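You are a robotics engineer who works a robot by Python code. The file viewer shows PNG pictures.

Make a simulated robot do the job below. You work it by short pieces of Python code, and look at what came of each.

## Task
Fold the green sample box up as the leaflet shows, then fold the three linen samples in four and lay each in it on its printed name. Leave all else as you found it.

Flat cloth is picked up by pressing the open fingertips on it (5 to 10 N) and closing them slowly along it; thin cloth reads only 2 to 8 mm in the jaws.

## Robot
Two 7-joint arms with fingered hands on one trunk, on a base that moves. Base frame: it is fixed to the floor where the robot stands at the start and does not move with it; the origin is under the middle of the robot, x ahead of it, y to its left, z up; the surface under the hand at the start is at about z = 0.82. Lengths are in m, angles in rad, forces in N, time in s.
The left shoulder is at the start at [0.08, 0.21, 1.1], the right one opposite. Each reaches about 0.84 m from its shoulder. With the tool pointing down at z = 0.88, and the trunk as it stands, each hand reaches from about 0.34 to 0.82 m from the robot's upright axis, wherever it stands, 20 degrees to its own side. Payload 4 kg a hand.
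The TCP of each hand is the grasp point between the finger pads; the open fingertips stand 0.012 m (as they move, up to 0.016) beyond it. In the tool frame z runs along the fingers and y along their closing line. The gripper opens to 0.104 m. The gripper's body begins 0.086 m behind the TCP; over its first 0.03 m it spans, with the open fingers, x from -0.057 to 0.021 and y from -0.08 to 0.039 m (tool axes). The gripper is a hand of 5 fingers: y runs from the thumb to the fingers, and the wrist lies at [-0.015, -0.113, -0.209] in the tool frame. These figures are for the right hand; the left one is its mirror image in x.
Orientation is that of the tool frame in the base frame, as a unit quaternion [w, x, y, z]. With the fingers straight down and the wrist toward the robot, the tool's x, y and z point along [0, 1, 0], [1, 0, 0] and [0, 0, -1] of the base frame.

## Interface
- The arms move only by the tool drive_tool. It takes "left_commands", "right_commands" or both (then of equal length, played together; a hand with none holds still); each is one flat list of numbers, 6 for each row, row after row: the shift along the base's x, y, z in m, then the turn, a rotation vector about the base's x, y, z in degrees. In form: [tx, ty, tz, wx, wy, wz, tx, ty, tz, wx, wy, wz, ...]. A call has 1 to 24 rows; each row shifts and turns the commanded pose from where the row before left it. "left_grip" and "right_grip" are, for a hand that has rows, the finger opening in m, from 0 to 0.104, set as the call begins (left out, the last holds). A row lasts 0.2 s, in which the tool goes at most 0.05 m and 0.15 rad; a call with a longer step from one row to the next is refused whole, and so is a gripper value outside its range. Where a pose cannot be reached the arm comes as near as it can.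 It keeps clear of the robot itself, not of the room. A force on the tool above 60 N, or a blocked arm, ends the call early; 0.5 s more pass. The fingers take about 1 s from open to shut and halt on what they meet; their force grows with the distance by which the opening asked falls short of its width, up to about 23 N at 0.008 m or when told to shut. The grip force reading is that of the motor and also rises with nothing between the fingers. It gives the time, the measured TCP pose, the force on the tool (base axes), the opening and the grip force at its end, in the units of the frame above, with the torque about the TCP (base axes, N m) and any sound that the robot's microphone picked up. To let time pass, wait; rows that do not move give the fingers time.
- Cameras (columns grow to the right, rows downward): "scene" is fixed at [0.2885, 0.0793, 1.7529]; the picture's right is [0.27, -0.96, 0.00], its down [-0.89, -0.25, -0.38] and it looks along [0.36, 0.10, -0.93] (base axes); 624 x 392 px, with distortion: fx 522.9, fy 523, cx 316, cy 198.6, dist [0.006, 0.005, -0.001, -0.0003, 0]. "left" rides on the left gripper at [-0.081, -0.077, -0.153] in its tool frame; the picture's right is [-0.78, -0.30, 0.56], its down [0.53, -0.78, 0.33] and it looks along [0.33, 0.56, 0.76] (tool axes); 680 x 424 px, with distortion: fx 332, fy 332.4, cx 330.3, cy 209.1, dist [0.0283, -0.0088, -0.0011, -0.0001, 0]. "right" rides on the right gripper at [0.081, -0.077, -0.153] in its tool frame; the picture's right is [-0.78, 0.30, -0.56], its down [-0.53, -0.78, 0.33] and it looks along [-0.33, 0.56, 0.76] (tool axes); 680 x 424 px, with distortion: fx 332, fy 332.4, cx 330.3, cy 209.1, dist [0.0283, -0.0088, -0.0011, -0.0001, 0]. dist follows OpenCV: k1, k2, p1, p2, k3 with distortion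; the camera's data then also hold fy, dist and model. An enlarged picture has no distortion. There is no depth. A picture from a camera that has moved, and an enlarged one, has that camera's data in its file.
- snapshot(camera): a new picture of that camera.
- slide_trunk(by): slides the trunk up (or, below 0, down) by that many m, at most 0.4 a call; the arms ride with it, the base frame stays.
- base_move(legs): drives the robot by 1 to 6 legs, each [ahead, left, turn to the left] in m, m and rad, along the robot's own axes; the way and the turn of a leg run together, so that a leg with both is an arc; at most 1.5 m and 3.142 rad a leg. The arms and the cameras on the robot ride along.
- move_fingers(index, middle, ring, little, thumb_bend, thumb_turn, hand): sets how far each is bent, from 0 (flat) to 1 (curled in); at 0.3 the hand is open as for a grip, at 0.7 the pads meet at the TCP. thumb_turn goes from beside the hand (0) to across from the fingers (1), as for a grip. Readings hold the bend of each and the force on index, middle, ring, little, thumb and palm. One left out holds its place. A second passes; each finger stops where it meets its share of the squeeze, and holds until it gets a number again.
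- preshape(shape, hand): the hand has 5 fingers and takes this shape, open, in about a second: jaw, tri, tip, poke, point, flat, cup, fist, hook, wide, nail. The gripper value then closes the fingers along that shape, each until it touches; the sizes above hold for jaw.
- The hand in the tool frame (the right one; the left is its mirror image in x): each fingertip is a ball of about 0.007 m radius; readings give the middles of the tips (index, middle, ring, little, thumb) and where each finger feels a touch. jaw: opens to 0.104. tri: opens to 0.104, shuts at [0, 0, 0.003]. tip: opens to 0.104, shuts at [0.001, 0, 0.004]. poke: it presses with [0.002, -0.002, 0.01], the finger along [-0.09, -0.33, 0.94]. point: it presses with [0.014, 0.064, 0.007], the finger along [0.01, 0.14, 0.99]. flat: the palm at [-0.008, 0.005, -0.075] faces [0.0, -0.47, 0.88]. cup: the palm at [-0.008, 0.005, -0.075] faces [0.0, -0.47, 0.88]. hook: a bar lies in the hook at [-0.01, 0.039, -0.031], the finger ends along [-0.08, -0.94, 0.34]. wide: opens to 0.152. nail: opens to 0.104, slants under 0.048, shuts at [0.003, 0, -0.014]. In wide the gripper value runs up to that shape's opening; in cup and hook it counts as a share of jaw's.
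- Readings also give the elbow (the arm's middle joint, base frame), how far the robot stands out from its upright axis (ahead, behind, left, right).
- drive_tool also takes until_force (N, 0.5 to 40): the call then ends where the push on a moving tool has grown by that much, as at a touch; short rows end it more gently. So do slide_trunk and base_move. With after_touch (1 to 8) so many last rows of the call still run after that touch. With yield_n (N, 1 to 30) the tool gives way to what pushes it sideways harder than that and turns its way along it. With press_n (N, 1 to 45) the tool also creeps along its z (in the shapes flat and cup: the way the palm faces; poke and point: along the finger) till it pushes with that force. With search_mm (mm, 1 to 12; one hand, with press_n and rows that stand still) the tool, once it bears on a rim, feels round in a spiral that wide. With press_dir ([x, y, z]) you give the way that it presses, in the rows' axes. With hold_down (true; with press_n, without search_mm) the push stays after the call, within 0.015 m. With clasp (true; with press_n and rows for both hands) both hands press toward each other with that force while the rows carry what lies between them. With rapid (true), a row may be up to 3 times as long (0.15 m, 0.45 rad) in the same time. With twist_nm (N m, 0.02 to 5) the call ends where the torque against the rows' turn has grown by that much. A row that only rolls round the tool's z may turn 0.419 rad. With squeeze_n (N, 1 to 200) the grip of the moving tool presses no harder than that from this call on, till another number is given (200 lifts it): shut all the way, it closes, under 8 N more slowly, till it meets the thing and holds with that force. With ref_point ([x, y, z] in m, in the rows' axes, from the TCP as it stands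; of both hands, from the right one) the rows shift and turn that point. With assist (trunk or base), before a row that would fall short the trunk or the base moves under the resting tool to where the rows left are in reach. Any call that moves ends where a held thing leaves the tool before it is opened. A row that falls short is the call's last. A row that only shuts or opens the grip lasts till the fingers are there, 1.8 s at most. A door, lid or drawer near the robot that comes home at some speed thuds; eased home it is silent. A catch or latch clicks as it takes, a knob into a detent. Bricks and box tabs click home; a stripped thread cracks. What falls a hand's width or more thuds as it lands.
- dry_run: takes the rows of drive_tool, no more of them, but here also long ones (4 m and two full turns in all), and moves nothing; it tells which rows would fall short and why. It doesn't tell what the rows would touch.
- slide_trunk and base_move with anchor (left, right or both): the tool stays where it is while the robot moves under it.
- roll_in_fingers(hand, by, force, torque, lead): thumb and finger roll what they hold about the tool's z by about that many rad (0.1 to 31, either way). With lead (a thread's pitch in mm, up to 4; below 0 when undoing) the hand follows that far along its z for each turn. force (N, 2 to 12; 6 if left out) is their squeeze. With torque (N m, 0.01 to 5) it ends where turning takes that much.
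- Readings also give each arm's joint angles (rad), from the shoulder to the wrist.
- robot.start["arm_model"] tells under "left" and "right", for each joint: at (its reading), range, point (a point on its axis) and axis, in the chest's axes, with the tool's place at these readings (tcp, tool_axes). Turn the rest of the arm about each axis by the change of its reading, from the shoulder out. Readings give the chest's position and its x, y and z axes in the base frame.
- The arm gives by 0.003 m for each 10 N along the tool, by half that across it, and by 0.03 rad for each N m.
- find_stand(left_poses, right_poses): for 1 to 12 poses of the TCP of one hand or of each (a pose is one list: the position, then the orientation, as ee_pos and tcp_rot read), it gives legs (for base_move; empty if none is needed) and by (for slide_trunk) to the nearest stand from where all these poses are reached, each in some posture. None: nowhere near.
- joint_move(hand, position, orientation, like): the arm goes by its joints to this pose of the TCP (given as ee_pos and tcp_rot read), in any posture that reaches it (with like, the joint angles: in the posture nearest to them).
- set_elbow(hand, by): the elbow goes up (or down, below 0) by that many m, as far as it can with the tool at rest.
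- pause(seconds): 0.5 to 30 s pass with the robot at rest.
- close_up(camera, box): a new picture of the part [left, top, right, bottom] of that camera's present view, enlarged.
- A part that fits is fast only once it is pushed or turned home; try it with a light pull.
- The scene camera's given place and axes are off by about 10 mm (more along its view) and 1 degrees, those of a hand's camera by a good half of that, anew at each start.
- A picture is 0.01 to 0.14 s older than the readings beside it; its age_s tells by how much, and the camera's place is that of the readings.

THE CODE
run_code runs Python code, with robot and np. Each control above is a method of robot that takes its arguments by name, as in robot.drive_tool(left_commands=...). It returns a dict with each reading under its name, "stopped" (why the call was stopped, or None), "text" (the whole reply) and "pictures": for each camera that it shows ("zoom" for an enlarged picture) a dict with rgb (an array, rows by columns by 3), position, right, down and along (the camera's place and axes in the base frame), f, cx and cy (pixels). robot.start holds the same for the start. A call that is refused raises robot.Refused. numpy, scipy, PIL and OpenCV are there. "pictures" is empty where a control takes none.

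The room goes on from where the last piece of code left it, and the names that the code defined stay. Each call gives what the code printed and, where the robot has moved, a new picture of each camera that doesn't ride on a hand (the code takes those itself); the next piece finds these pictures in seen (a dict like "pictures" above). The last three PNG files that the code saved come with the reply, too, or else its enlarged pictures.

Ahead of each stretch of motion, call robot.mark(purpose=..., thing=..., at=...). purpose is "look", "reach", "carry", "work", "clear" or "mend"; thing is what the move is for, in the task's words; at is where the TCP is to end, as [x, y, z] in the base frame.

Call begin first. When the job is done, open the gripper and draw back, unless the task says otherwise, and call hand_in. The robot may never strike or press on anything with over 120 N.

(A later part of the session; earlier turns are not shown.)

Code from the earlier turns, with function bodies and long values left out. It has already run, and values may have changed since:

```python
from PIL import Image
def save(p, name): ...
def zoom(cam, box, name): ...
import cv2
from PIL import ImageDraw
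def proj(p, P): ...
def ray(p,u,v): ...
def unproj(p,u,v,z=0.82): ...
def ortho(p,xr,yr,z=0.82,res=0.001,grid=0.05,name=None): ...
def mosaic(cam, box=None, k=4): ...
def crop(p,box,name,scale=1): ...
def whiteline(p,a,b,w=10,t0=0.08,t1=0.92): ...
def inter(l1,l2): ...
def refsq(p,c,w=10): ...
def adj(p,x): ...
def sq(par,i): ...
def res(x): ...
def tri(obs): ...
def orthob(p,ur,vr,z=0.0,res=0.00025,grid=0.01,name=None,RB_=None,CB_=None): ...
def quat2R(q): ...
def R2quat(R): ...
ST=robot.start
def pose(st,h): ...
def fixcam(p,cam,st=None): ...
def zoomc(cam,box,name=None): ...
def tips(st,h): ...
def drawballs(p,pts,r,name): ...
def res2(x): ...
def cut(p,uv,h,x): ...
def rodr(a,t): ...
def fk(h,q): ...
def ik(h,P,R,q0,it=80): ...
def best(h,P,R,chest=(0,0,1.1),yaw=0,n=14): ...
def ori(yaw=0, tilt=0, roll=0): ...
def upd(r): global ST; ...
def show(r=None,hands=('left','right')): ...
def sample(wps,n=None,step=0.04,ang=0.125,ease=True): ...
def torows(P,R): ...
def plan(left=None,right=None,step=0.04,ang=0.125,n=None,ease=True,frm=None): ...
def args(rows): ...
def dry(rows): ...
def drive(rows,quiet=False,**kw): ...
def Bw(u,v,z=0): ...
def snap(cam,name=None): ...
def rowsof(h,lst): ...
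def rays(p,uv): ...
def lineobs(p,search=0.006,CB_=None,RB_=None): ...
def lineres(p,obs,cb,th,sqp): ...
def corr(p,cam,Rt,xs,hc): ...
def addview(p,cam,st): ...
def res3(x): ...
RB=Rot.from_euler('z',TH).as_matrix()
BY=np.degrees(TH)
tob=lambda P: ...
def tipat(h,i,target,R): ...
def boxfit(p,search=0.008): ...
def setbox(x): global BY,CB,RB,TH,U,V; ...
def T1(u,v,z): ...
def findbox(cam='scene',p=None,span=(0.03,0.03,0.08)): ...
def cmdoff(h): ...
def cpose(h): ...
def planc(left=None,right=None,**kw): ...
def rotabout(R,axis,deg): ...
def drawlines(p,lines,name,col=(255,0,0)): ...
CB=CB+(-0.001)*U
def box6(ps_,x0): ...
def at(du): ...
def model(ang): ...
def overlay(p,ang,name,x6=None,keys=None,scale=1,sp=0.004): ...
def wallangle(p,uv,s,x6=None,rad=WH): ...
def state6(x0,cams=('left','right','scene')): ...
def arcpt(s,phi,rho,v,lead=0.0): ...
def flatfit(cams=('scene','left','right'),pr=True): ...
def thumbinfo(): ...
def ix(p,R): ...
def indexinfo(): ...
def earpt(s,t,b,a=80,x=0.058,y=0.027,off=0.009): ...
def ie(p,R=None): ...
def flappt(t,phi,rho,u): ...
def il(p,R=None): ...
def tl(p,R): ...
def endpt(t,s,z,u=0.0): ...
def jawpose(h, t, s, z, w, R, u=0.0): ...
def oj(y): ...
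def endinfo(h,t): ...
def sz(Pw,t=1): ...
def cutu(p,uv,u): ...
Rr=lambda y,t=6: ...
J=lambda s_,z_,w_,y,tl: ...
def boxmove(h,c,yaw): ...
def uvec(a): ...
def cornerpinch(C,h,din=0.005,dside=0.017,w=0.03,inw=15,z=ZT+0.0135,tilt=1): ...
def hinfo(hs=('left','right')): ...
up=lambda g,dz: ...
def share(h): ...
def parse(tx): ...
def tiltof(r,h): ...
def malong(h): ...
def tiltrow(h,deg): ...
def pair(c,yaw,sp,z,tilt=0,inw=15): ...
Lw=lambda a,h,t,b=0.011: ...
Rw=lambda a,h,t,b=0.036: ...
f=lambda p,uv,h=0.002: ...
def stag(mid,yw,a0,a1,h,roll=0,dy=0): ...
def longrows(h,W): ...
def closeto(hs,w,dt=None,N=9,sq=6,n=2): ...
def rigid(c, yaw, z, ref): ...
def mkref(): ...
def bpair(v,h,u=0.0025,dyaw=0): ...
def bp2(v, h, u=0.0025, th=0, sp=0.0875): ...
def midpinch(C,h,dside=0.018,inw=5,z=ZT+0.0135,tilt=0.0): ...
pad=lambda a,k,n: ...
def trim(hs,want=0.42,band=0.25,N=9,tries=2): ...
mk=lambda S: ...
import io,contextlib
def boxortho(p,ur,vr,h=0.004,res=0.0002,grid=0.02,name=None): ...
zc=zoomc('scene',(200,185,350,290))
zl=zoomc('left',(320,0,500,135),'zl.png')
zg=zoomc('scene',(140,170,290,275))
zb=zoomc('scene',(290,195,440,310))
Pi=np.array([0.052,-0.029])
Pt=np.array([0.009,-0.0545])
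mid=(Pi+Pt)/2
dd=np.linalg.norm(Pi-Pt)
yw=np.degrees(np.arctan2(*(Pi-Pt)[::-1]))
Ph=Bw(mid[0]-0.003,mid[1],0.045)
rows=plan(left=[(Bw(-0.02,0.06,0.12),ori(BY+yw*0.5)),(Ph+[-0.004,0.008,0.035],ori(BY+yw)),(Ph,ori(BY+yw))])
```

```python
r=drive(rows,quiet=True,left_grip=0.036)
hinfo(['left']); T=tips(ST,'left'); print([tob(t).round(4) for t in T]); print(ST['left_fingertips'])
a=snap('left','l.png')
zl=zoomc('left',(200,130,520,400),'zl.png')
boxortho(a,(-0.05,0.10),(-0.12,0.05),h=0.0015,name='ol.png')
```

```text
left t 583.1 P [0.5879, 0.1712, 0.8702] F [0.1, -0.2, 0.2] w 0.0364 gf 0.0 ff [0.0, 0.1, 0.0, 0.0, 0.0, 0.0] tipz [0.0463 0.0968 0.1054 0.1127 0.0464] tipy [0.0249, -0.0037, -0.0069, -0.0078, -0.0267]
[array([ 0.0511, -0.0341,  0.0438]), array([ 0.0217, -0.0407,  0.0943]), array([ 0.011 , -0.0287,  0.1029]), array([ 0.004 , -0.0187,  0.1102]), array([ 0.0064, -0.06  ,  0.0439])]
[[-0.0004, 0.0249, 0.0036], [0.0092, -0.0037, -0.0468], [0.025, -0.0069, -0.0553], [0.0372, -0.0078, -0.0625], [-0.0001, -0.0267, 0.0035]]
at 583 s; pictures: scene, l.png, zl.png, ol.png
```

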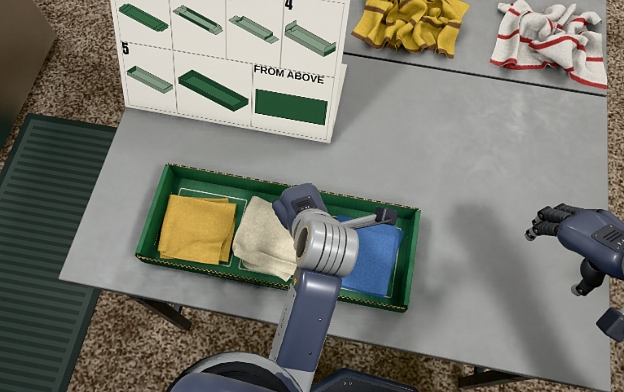

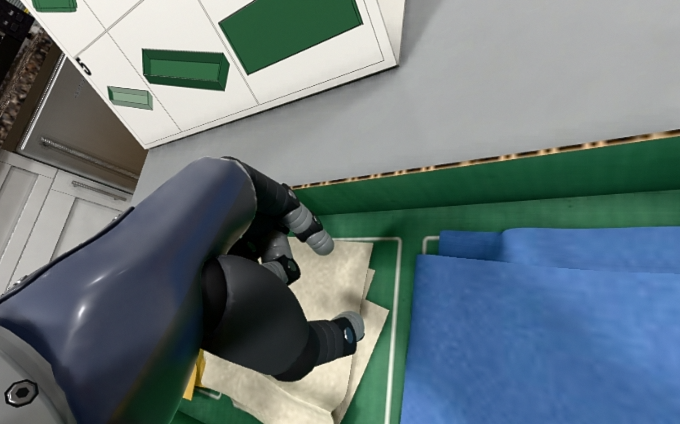

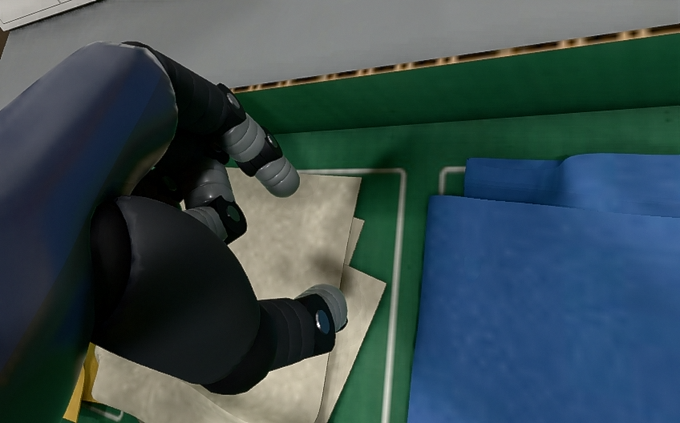

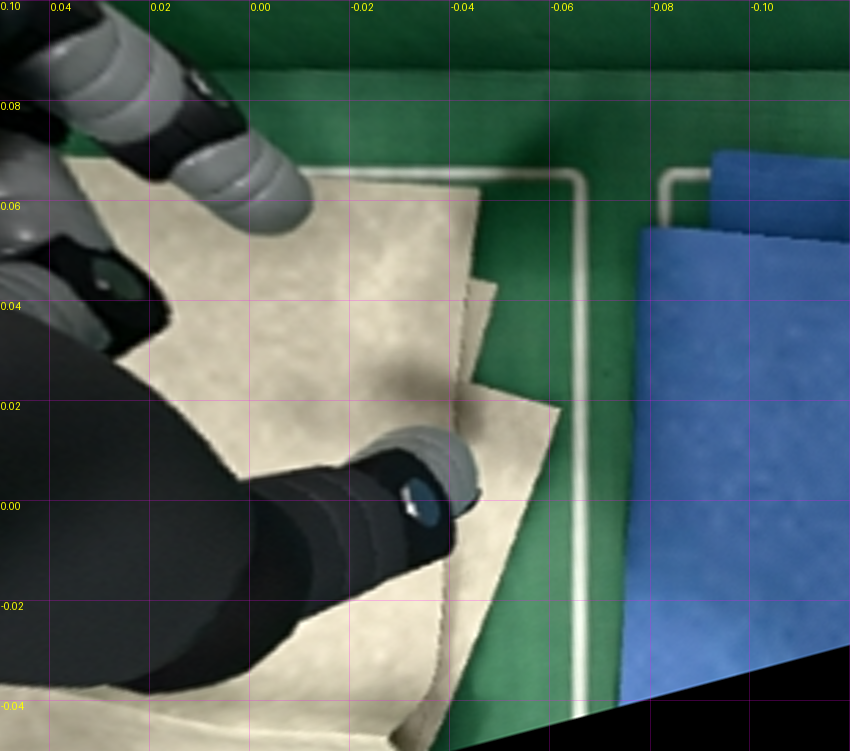

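```python
tt=tob(tips(ST,'left')[4]); sh=RB@np.array([0.0100-tt[0],-0.0528-tt[1],0]); print(sh)
rows=rowsof('left',[(sh[0]*0.6,sh[1]*0.6,-0.012),(sh[0]*0.4,sh[1]*0.4,-0.012),(0,0,-0.005),(0,0,-0.004),(0,0,-0.003),(0,0,-0.002),(0,0,-0.002)])
r=drive(rows,quiet=True,until_force=2.0)
hinfo(['left']); T=tips(ST,'left'); print([tob(T[i]).round(4) for i in (0,4)])
a=snap('left','l.png')
zl=zoomc('left',(200,130,520,400),'zl.png')
boxortho(a,(-0.05,0.10),(-0.12,0.05),h=0.0015,name='ol.png')
```

```text
[0.003  0.0074 0.    ]
left t 585.5 P [0.5901, 0.1789, 0.8352] F [0.7, -0.6, 1.0] w 0.0363 gf 0.1 ff [0.0, 0.1, 0.0, 0.1, 0.0, 0.1] tipz [0.0113 0.0617 0.0703 0.0776 0.0114] tipy [0.0249, -0.0037, -0.0069, -0.0078, -0.0267]
STOP stopped in row 6 (left hand): the force on the tool changed by as much as was asked; the commanded pose now lies on the row's line, as far along as the tool got
[array([ 0.0538, -0.0266,  0.0088]), array([ 0.0092, -0.0525,  0.0089])]
at 585 s; pictures: scene, l.png, zl.png, ol.png
```

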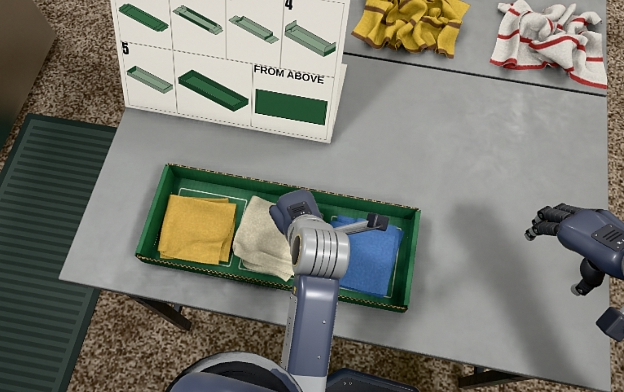

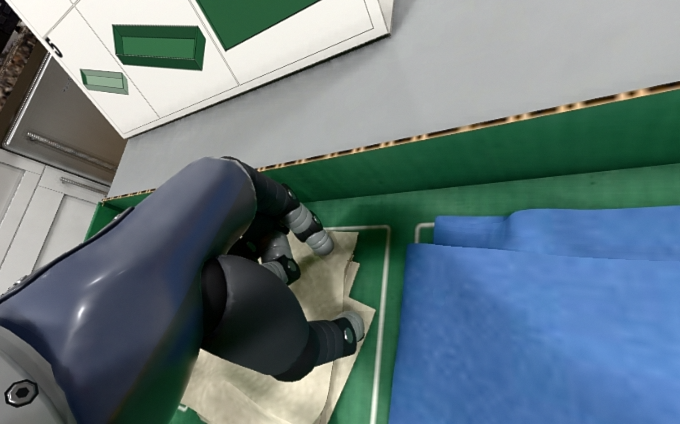

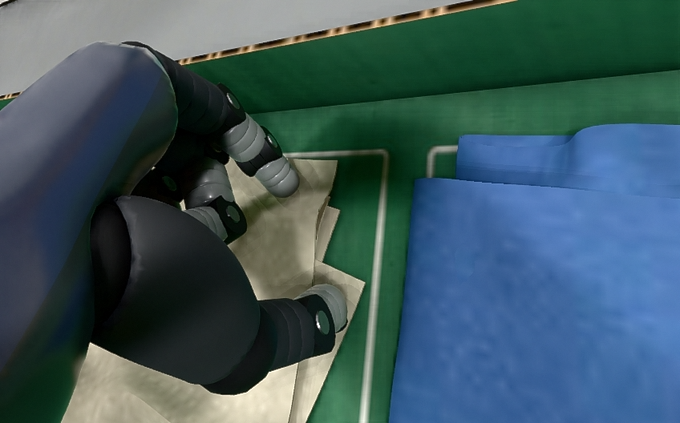

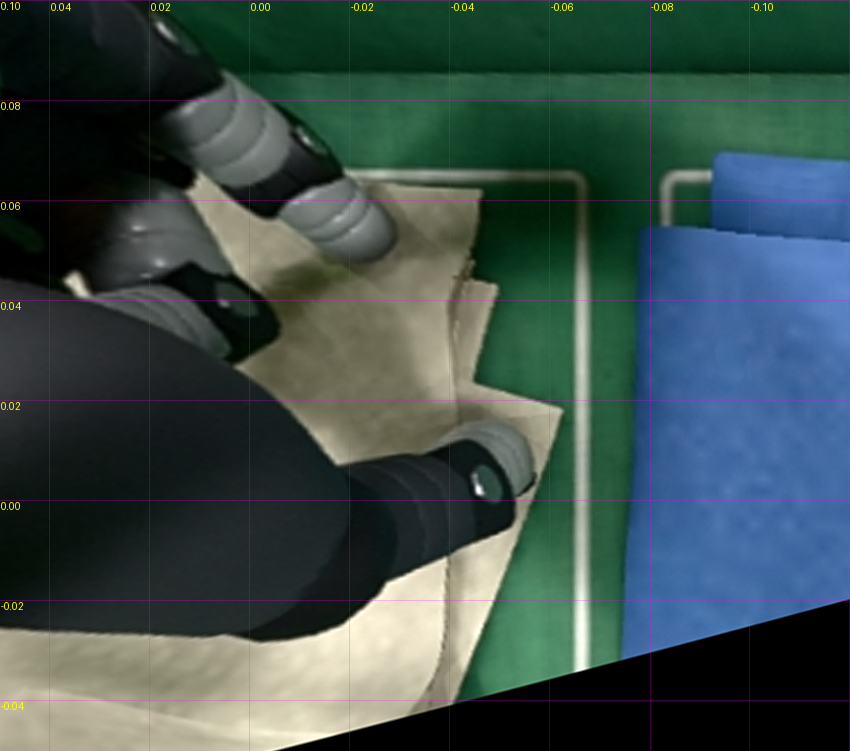

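```python
r=drive(rowsof('left',[(0,0,0),(0,0,0),(0,0,0)]),quiet=True,press_n=5)
hinfo(['left']); print(np.round(malong('left'),3),tiltof(ST,'left'))
m,d_,F,f=malong('left')
if 0.2<f<0.8:
    du=RB@np.array([0.003,0.0001,0])
    r=drive(rowsof('left',[(du[0],du[1],0,0,0,6.3),(0,0,0)]),quiet=True,press_n=5,squeeze_n=7,left_grip=0.0285)
    hinfo(['left']); print(np.round(malong('left'),3),tiltof(ST,'left'))
T=tips(ST,'left'); print([tob(T[i]).round(4) for i in (0,4)])
a=snap('left','l.png')
boxortho(a,(-0.05,0.10),(-0.12,0.05),h=0.0015,name='ol.png')
```

```text
left t 586.2 P [0.5903, 0.179, 0.8355] F [0.1, 1.1, 5.1] w 0.0325 gf 0.0 ff [0.7, 0.0, 0.0, 0.0, 0.0, 0.1] tipz [0.0099 0.064  0.0706 0.0779 0.0115] tipy [0.0248, -0.0043, -0.0069, -0.0078, -0.0267]
[0.148 0.037 5.1   1.283] [0.35 0.31]
[array([ 0.0538, -0.0264,  0.0074]), array([ 0.0094, -0.0524,  0.009 ])]
at 586 s; pictures: scene, l.png, ol.png
```

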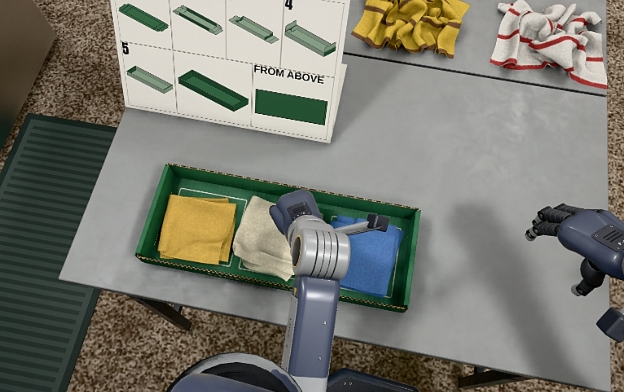

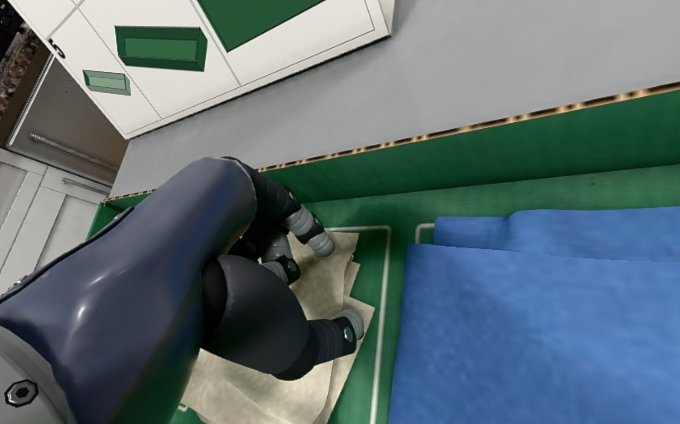

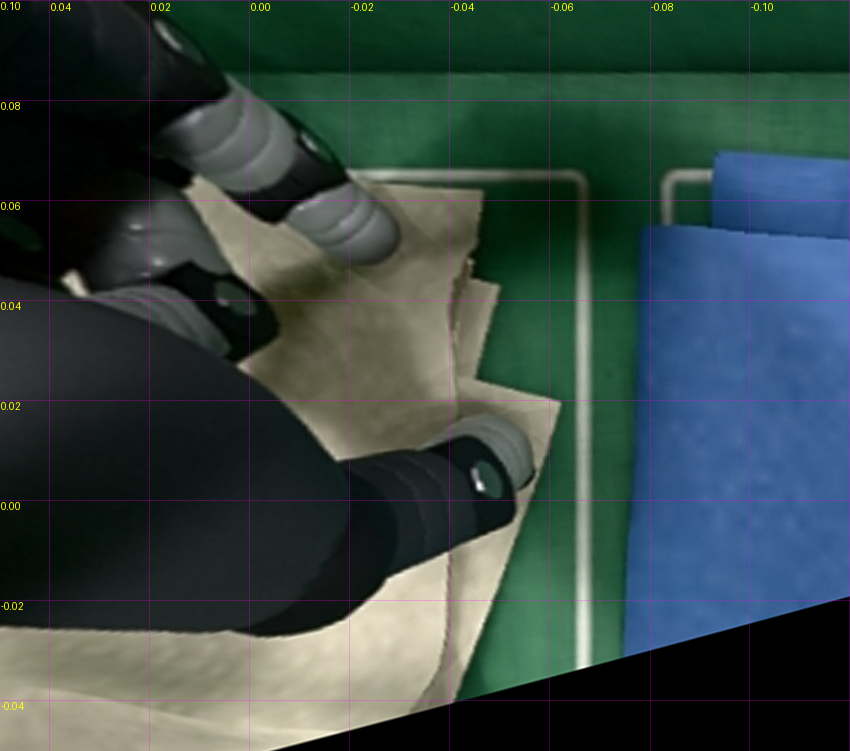

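```python
print(ST['text'][:2500])
zl=zoomc('left',(220,170,400,330),'zl.png')
```

```text
t: 586.2
left_ee_pos: [0.5903, 0.179, 0.8355]
left_tcp_rot: [-0.001, 0.466, 0.885, 0.004]
left_ft_force: [0.1, 1.1, 5.1]
left_mean force: [-0.28, 0.16, 4.21]
left_moment: [0.04, -0.11, -0.01]
left_gripper_width: 0.0325
left_grip_force: 0.0
left_shape: tip
left_bend: [0.56, 0.93, 0.95, 0.96, 0.57, 1.0]
left_finger forces: [0.7, 0.0, 0.0, 0.0, 0.0, 0.1]
left_fingertips: [[-0.0002, 0.0248, 0.0055], [0.0088, -0.0043, -0.0488], [0.025, -0.0069, -0.0553], [0.0372, -0.0078, -0.0625], [-0.0001, -0.0267, 0.0035]]
left_touch: [[-0.0031, 0.0271, 0.0131], -, -, -, -]
left_joint angles: [1.091, -0.185, -1.047, 2.007, -0.471, -1.328, 0.471]
left_elbow: [0.2097, 0.0955, 0.9257]
right_ee_pos: [0.5789, -0.202, 1.0001]
right_tcp_rot: [0.002, 0.383, 0.924, 0.002]
right_ft_force: [-0.1, 0.2, 0.1]
right_mean force: [-0.13, -0.38, 0.1]
right_moment: [0.02, -0.01, -0.02]
right_gripper_width: 0.0791
right_grip_force: 0.0
right_shape: jaw
right_bend: [0.39, 0.39, 0.39, 0.43, 0.4, 0.99]
right_finger forces: [0.0, 0.1, 0.1, 0.0, 0.0, 0.0]
right_fingertips: [[0.0065, 0.0471, 0.0042], [-0.0105, 0.0474, 0.0035], [-0.0285, 0.0474, -0.0002], [-0.0419, 0.0454, -0.014], [0.0004, -0.0485, 0.003]]
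right_joint angles: [0.637, 0.545, -0.661, 2.159, 0.792, -1.892, -0.208]
right_elbow: [0.3649, -0.3727, 0.9551]
left joints allow a turn about the tool's z of: [4.363, -0.698]
trunk travel left (down, up): [-0.594, 0.246]
robot x, y, heading: [0.1767, -0.0669, 0.002]
stands out: [0.473, 0.27, 0.309, 0.366]
chest position: [0.1794, -0.0682, 1.2197]
chest axes: [[1.0, 0.0053, -0.0012], [-0.0053, 1.0, 0.0005], [0.0012, -0.0005, 1.0]]
at 586 s; pictures: zl.png
```

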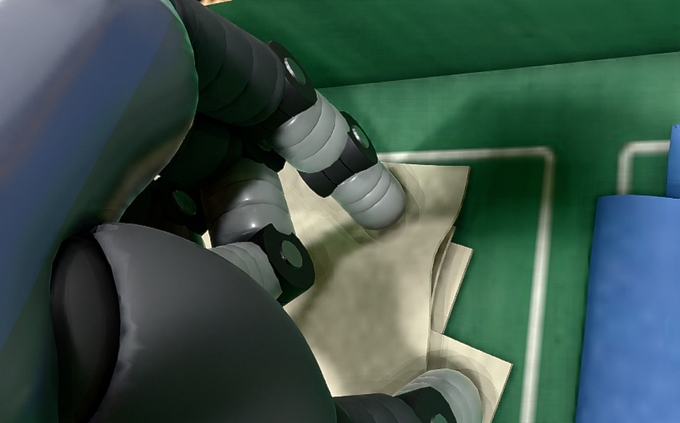

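```python
def share(h='left'):
    P,R=pose(ST,h); F=np.array(ST.get(h+'_mean force',ST[h+'_ft_force'])); M=np.array(ST[h+'_moment'])
    c=np.array([-M[1]-0.011*F[0],M[0]-0.011*F[1],0]); t=np.array(ST[h+'_fingertips']); d=t[0,1]-t[4,1]; mid=(t[0,1]+t[4,1])/2
    m=c@R[:,1]-mid*F[2]; return round(0.5+m/(d*max(F[2],1)),2),F,M
r=drive({'left':np.array([tiltrow('left',1.4),[0]*6,[0]*6],float)},quiet=True,press_n=5)
hinfo(['left']); print(share(),tiltof(ST,'left'))
T=tips(ST,'left'); print([tob(T[i]).round(4) for i in (0,4)])
```

```text
left t 587.1 P [0.5901, 0.1788, 0.8353] F [-0.1, 0.7, 3.8] w 0.0366 gf 0.0 ff [0.0, 0.1, 0.0, 0.0, 1.9, 0.0] tipz [0.0116 0.0619 0.0701 0.0773 0.011 ] tipy [0.0258, -0.0049, -0.0069, -0.0078, -0.0267]
(np.float64(0.17), array([ 0.03, -0.13,  4.95]), array([-0.04,  0.08,  0.02])) [ 1.08 -0.08]
[array([ 0.0543, -0.0256,  0.0091]), array([ 0.0093, -0.0526,  0.0085])]
at 587 s; pictures: scene
```

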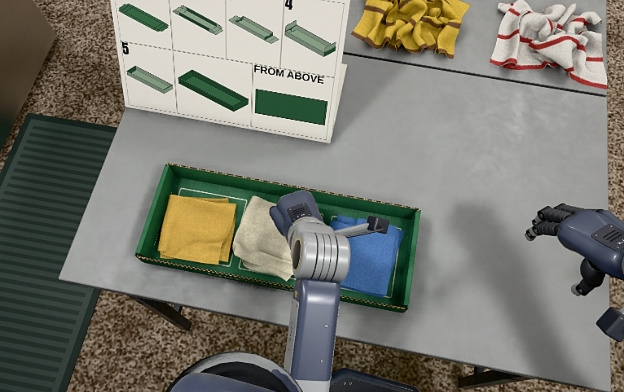

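```python
def step(w,du_,dv_,dyaw,dt=0,N=5):
    du=RB@np.array([du_,dv_,0]); row=np.array(tiltrow('left',dt),float)+[du[0],du[1],0,0,0,dyaw]
    drive({'left':np.array([row,[0]*6],float)},quiet=True,press_n=N,squeeze_n=7,left_grip=w)
    hinfo(['left']); print(share(),tiltof(ST,'left'))
    T=tips(ST,'left'); print([tob(T[i]).round(4) for i in (0,4)])
step(0.028,0.0033,0,6.5,-0.25)
a=snap('left','l.png')
boxortho(a,(-0.05,0.10),(-0.12,0.05),h=0.0015,name='ol.png')
```

```text
left t 588.0 P [0.5933, 0.1797, 0.8339] F [-0.1, 0.0, 0.1] w 0.0247 gf 4.5 ff [0.1, 0.0, 0.0, 0.0, 0.0, 0.1] tipz [0.0114 0.0662 0.0731 0.0797 0.0127] tipy [0.0141, -0.0042, -0.0064, -0.0077, -0.0143]
(np.float64(1.98), array([-0.1,  0. ,  0.1]), array([ 0.04, -0.02, -0.01])) [0.98 0.07]
[array([ 0.0478, -0.0313,  0.0089]), array([ 0.024 , -0.047 ,  0.0102])]
at 588 s; pictures: scene, l.png, ol.png
```

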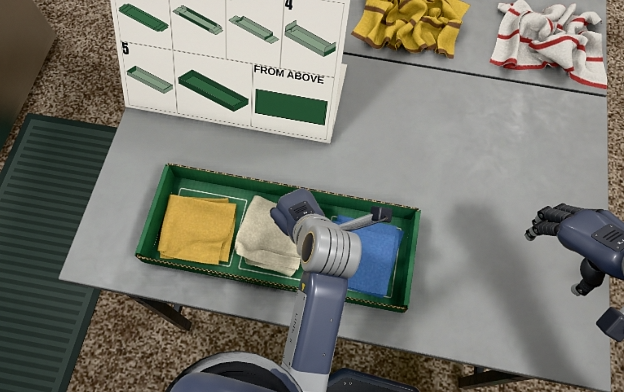

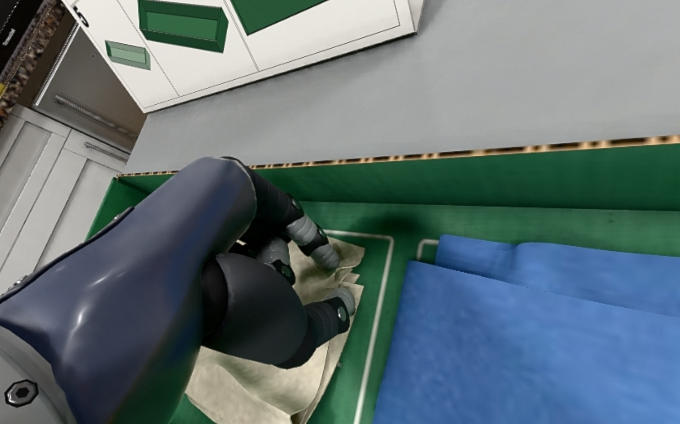

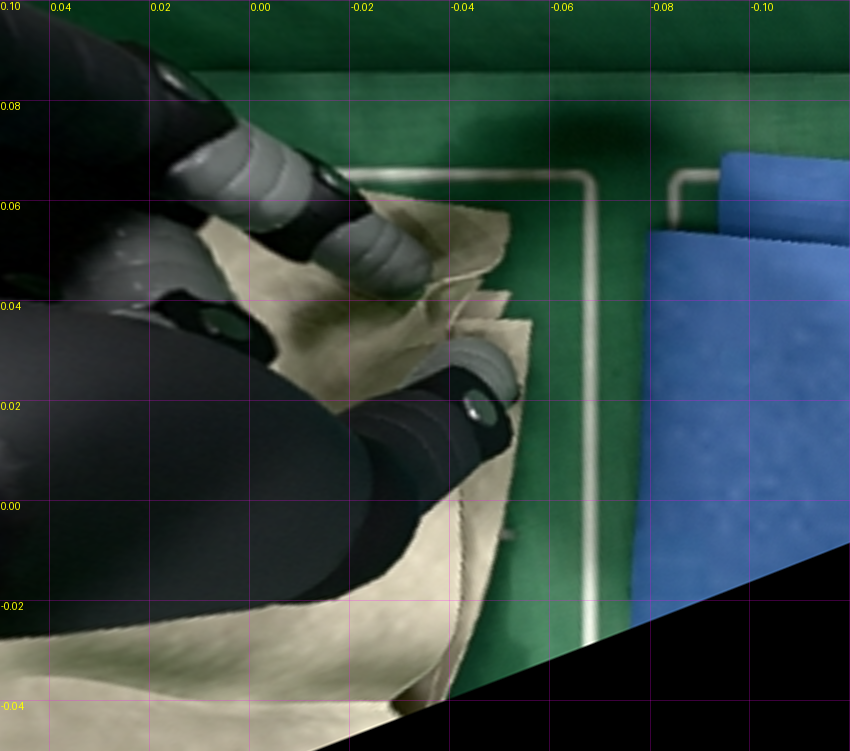

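```python
robot.mark(purpose='clear',thing='cream linen sample',at=(np.array(ST['left_ee_pos'])+[0,0,0.04]).tolist())
r=drive(rowsof('left',[(0,0,0.004),(0,0,0.008),(-0.001,0,0.014),(-0.002,0.001,0.016)]),quiet=True)
hinfo(['left'])
a=snap('left','l.png')
boxortho(a,(-0.05,0.10),(-0.12,0.05),h=0.0015,name='ol.png')
```

```text
left t 589.5 P [0.5937, 0.1792, 0.8432] F [0.8, 0.1, 0.4] w 0.0272 gf 0.2 ff [0.0, 0.1, 0.1, 0.0, 0.0, 0.0] tipz [0.0195 0.0702 0.0787 0.0845 0.0201] tipy [0.0211, -0.0035, -0.0071, -0.0076, -0.0217]
STOP stopped in row 4 (left hand): the held thing left the tool; the commanded pose is now the measured one
at 589 s; pictures: scene, l.png, ol.png
```

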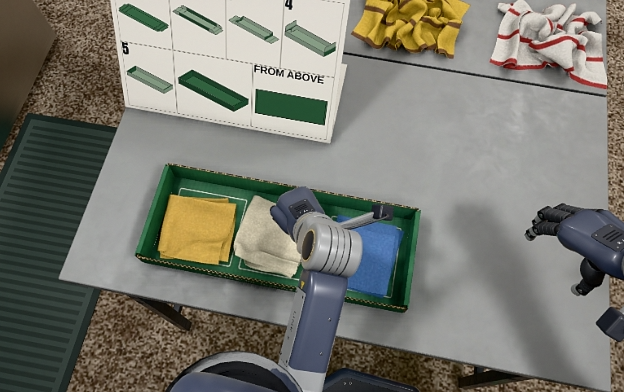

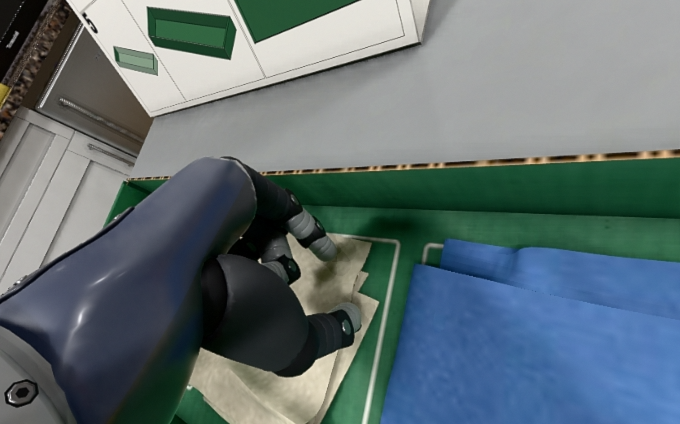

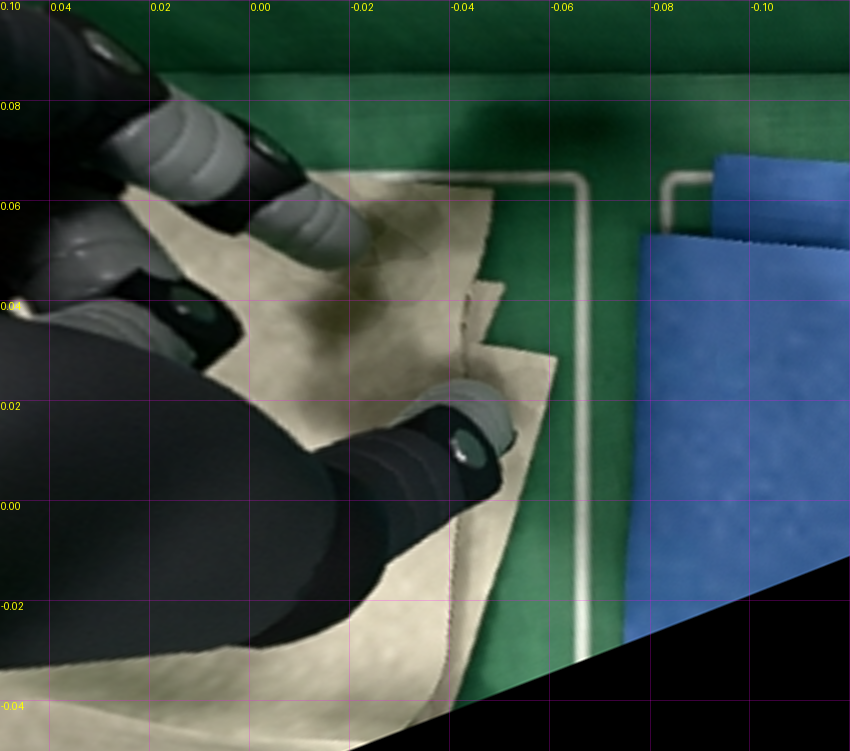

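```python
T=tips(ST,'left'); print([tob(T[i]).round(4) for i in (0,4)],tiltof(ST,'left'))
robot.mark(purpose='mend',thing='stray corner of the cream linen sample',at=Bw(0.04,-0.04,0.012).tolist())
tt=tob(T[4]); sh=RB@np.array([0.0200-tt[0],-0.0540-tt[1],0]); print(sh)
tl=tiltof(ST,'left')[0]; tr=np.array(tiltrow('left',1.1-tl),float)
rows={'left':np.array([tr+[sh[0],sh[1],-0.004,0,0,0],[0,0,-0.003,0,0,0],[0,0,-0.002,0,0,0],[0,0,-0.002,0,0,0]],float)}
r=drive(rows,quiet=True,until_force=2.0)
hinfo(['left'])
r=drive(rowsof('left',[(0,0,0),(0,0,0)]),quiet=True,press_n=4)
hinfo(['left']); print(share(),tiltof(ST,'left'))
T=tips(ST,'left'); print([tob(T[i]).round(4) for i in (0,4)])
a=snap('left','l.png')
boxortho(a,(-0.05,0.10),(-0.12,0.05),h=0.0015,name='ol.png')
```

```text
[array([ 0.0525, -0.0259,  0.017 ]), array([ 0.018 , -0.0513,  0.0176])] [0.98 0.07]
[ 0.0022 -0.0026  0.    ]
left t 591.0 P [0.5932, 0.1772, 0.836] F [1.0, -0.6, 3.0] w 0.0279 gf 0.0 ff [0.0, 0.0, 0.0, 0.0, 0.0, 0.1] tipz [0.0123 0.063  0.0714 0.0772 0.0129] tipy [0.0211, -0.0035, -0.0071, -0.0076, -0.0217]
STOP stopped in row 4 (left hand): the force on the tool changed by as much as was asked; the commanded pose now lies on the row's line, as far along as the tool got
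left t 591.9 P [0.594, 0.1764, 0.837] F [1.1, 0.3, 4.0] w 0.0265 gf 0.1 ff [0.0, 0.0, 0.0, 0.1, 0.0, 0.0] tipz [0.0133 0.064  0.0724 0.0782 0.0139] tipy [0.0211, -0.0035, -0.0071, -0.0076, -0.0217]
(np.float64(-0.15), array([ 0.33, -0.54,  3.03]), array([-0.04,  0.08,  0.  ])) [ 1.02 -0.04]
[array([ 0.0526, -0.0287,  0.0108]), array([ 0.0181, -0.0541,  0.0114])]
at 592 s; pictures: scene, l.png, ol.png
```

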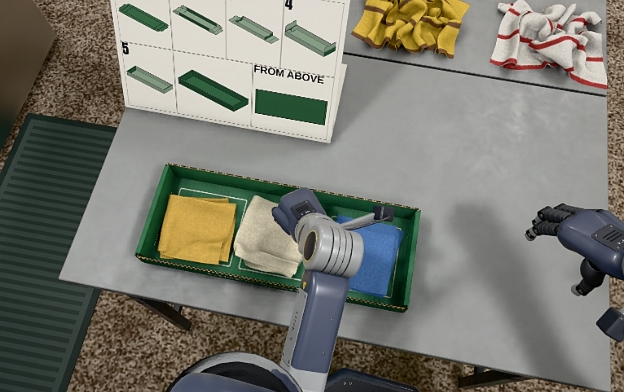

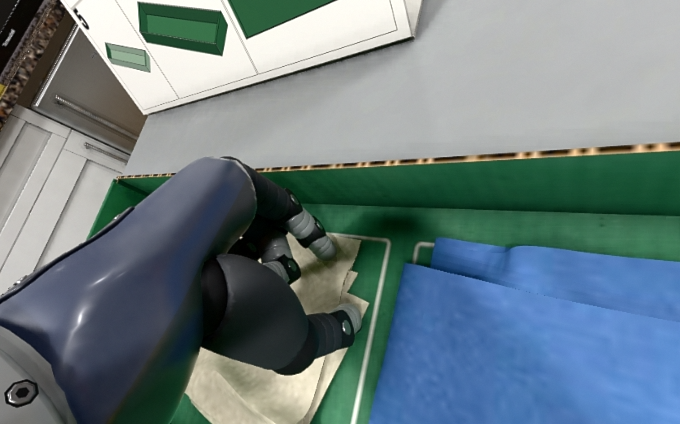

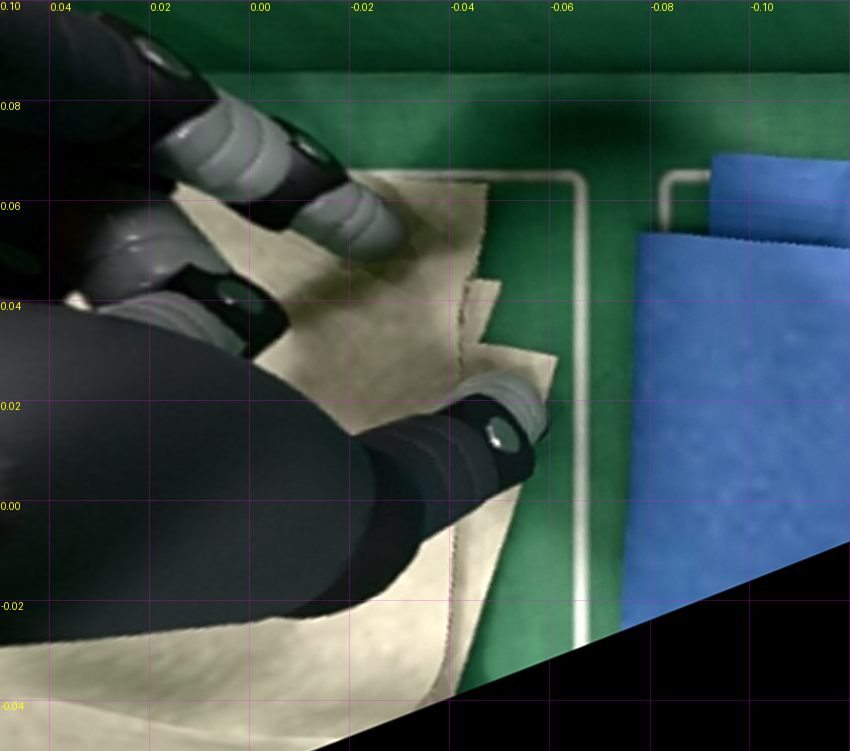

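```python
r=drive({'left':np.array([tiltrow('left',-0.6),[0]*6],float)},quiet=True,press_n=4.5)
print(share(),tiltof(ST,'left'))
step(0.018,0.0055,-0.0005,6.0,0,N=4.5)
a=snap('left','l.png')
boxortho(a,(-0.05,0.10),(-0.12,0.05),h=0.0015,name='ol.png')
```

```text
(np.float64(0.8), array([ 0.5, -0.1,  2.9]), array([ 0.01, -0.04, -0.01])) [0.67 0.18]
left t 593.7 P [0.599, 0.1766, 0.833] F [-0.1, 0.7, 0.5] w 0.018 gf 3.9 ff [0.0, 0.0, 0.0, 0.1, 0.0, 0.0] tipz [0.0108 0.0633 0.0709 0.0767 0.0118] tipy [0.0054, -0.0051, -0.0069, -0.0074, -0.0112]
(np.float64(-0.61), array([-0.1,  0.7,  0.5]), array([-0.03, -0.01, -0.01])) [ 0.51 -0.04]
[array([ 0.0463, -0.0397,  0.0083]), array([ 0.0321, -0.0488,  0.0093])]
at 594 s; pictures: scene, l.png, ol.png
```

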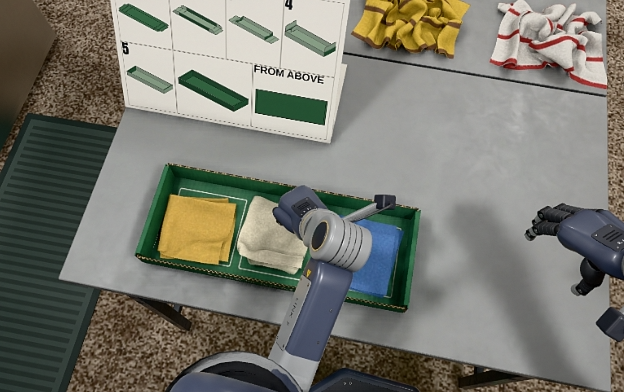

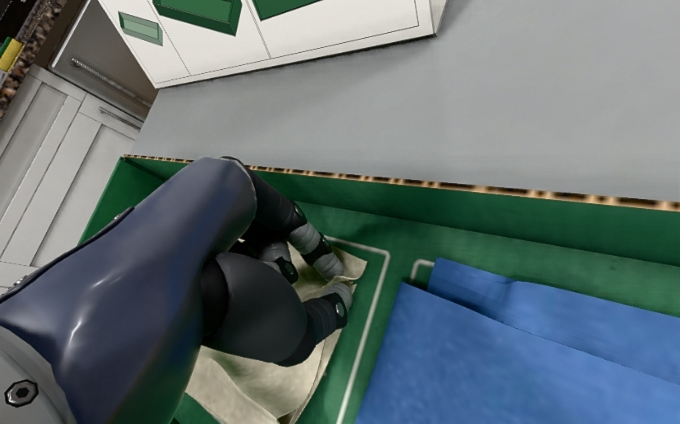

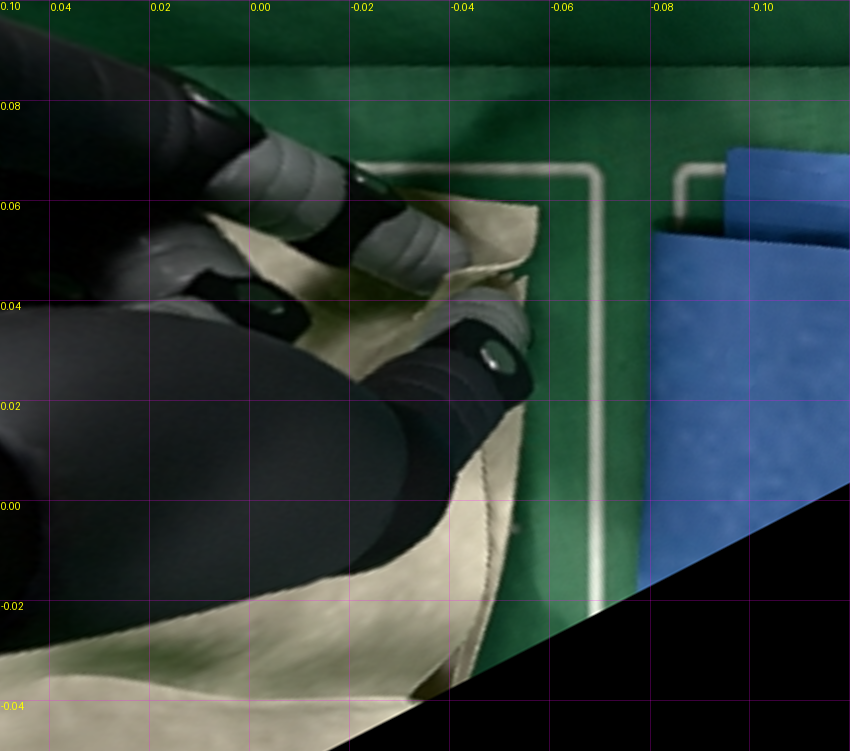

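```python
robot.mark(purpose='clear',thing='cream linen sample',at=(np.array(ST['left_ee_pos'])+[0,0,0.03]).tolist())
r=drive(rowsof('left',[(0,0,0.005),(0,0,0.010),(-0.001,0,0.014)]),quiet=True)
hinfo(['left'])
a=snap('left','l.png')
boxortho(a,(-0.05,0.10),(-0.12,0.05),h=0.0015,name='ol.png')
```

```text
left t 595.2 P [0.5983, 0.1766, 0.8457] F [-0.4, 0.1, 0.1] w 0.0187 gf 0.0 ff [0.1, 0.0, 0.0, 0.0, 0.0, 0.0] tipz [0.0222 0.0725 0.0811 0.0878 0.0222] tipy [0.015, -0.0045, -0.0058, -0.0071, -0.0164]
STOP stopped in row 3 (left hand): the held thing left the tool; the commanded pose is now the measured one
at 595 s; pictures: scene, l.png, ol.png
```

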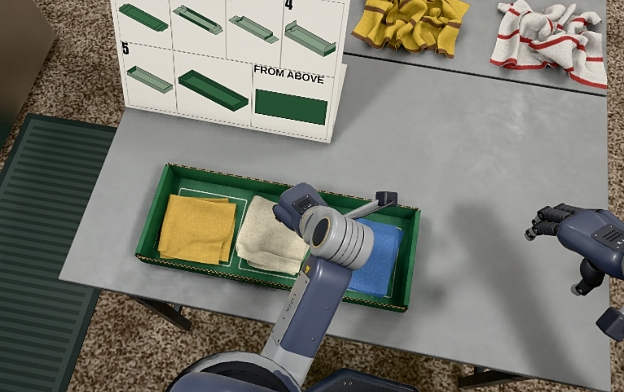

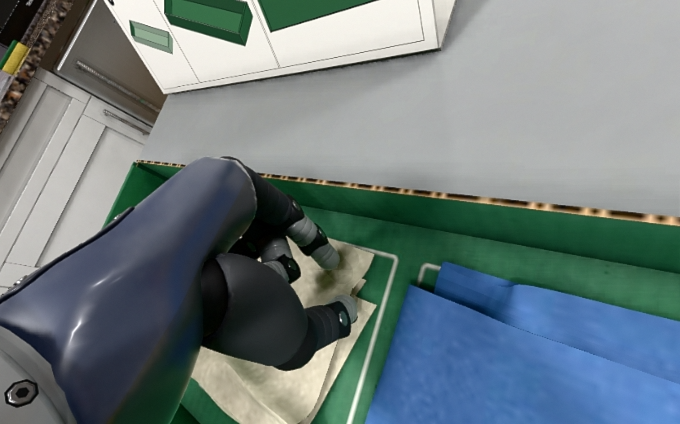

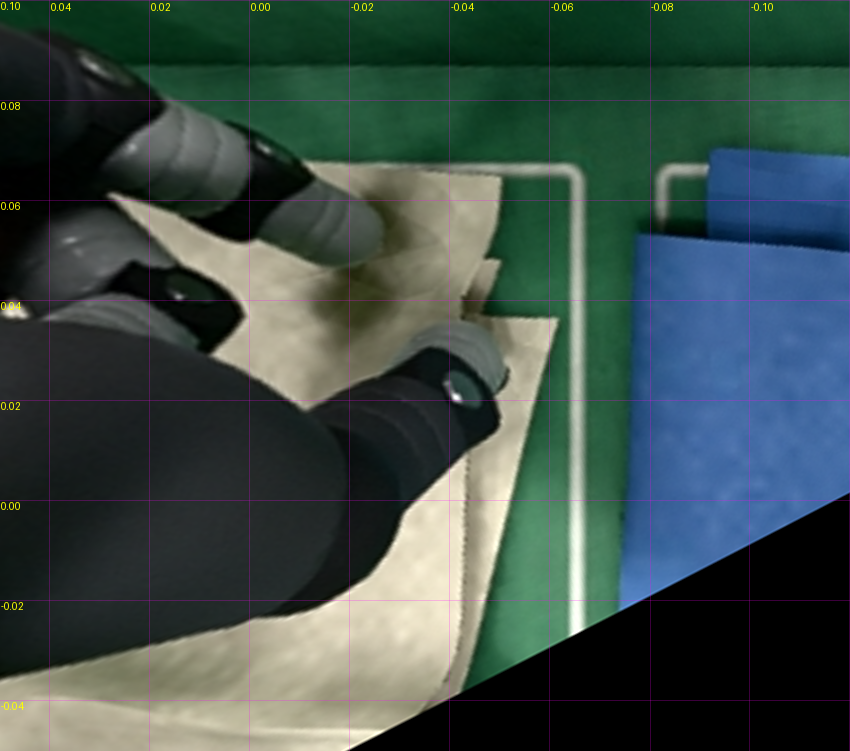

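```python
PL,RL=pose(ST,'left'); end=Bw(-0.11,0.26,0.15)
rows=plan(left=[(PL+[-0.008,0.004,0.07],RL),(Bw(-0.03,0.08,0.135),ori(BY+10)),(end,ori(BY-25))])
d=dry(rows); z=np.cumsum(rows['left'][:,2]); k=int(np.argmax(z>0.05))+1; print(k,z.round(3))
if 'fall short' not in d['text']:
    robot.mark(purpose='clear',thing='hands clear of the sample box',at=end.tolist())
    r=drive({'left':rows['left'][:k]},quiet=True)
    if not r['stopped']: r=drive({'left':rows['left'][k:]},quiet=True,left_grip=0.1)
    hinfo()
    z1=zoomc('scene',(130,150,430,320),'z1.png')
    zc=zoomc('scene',(200,185,350,290)); boxortho(zc,(-0.09,0.09),(-0.09,0.10),res=0.0003,name='oc.png')
    a=snap('left','l.png')
```

```text
DRY 13 rows: every row is in reach
left fingertips at the last pose, as now bent (base frame): [[0.443, 0.464, 0.97], [0.428, 0.479, 1.021], [0.432, 0.494, 1.03], [0.434, 0.505, 1.036], [0.413, 0.475, 0.971]]
2 [0.023 0.062 0.079 0.091 0.099 0.106 0.111 0.115 0.119 0.123 0.125 0.127 0.127]
left t 599.9 P [0.4274, 0.47, 0.9738] F [-0.3, 0.2, -0.9] w 0.0941 gf 0.1 ff [0.0, 0.0, 0.0, 0.1, 0.1, 0.1] tipz [0.1498 0.2007 0.2088 0.2162 0.1516] tipy [0.0553, -0.0045, -0.0071, -0.0071, -0.0576]
right t 599.9 P [0.5792, -0.1997, 0.9988] F [-0.4, 0.3, -0.2] w 0.0791 gf 0.1 ff [0.0, 0.0, 0.0, 0.0, 0.0, 0.0] tipz [0.1745 0.1752 0.179  0.1929 0.1753] tipy [0.0471, 0.0474, 0.0474, 0.0454, -0.0485]
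at 600 s; pictures: scene, z1.png, oc.png, l.png
```

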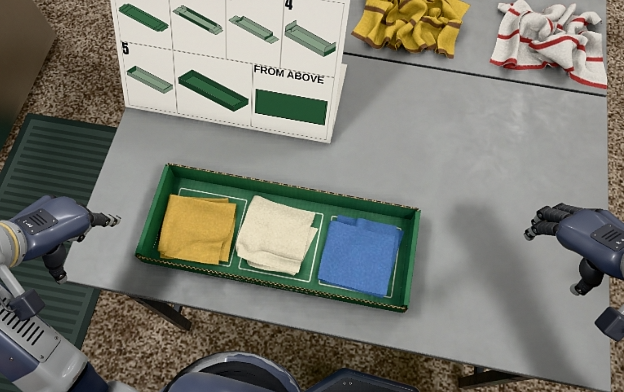

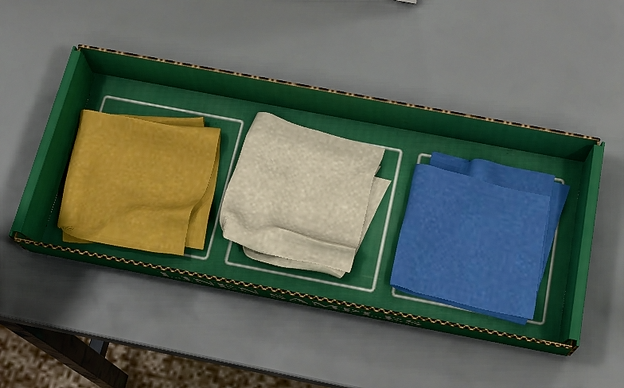

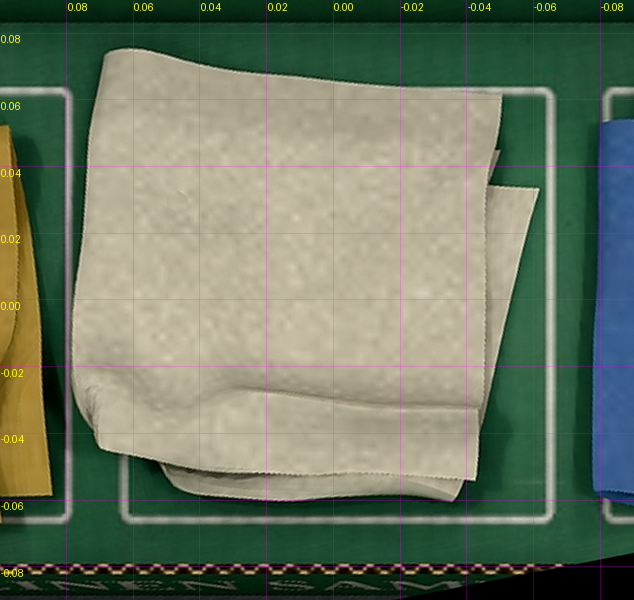

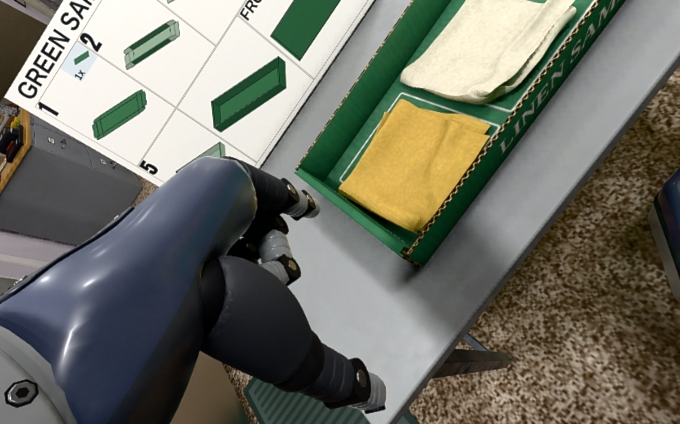

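```python
s0=np.asarray(robot.start['pictures']['scene']['rgb']).astype(np.uint8); s1=np.asarray(robot.snapshot(camera='scene')['pictures']['scene']['rgb']).astype(np.uint8)
Image.fromarray(np.vstack([s0,s1])).save('cmp.png')
e1=np.asarray(zoomc('scene',(120,155,230,275))['rgb']).astype(np.uint8); e2=np.asarray(zoomc('scene',(340,195,450,320))['rgb']).astype(np.uint8)
H=min(e1.shape[0],e2.shape[0]); Image.fromarray(np.hstack([e1[:H],e2[:H]])).save('ends.png')
zl=zoomc('left',(290,0,610,270),'zl.png')
```

```text
at 600 s; pictures: cmp.png, ends.png, zl.png
```

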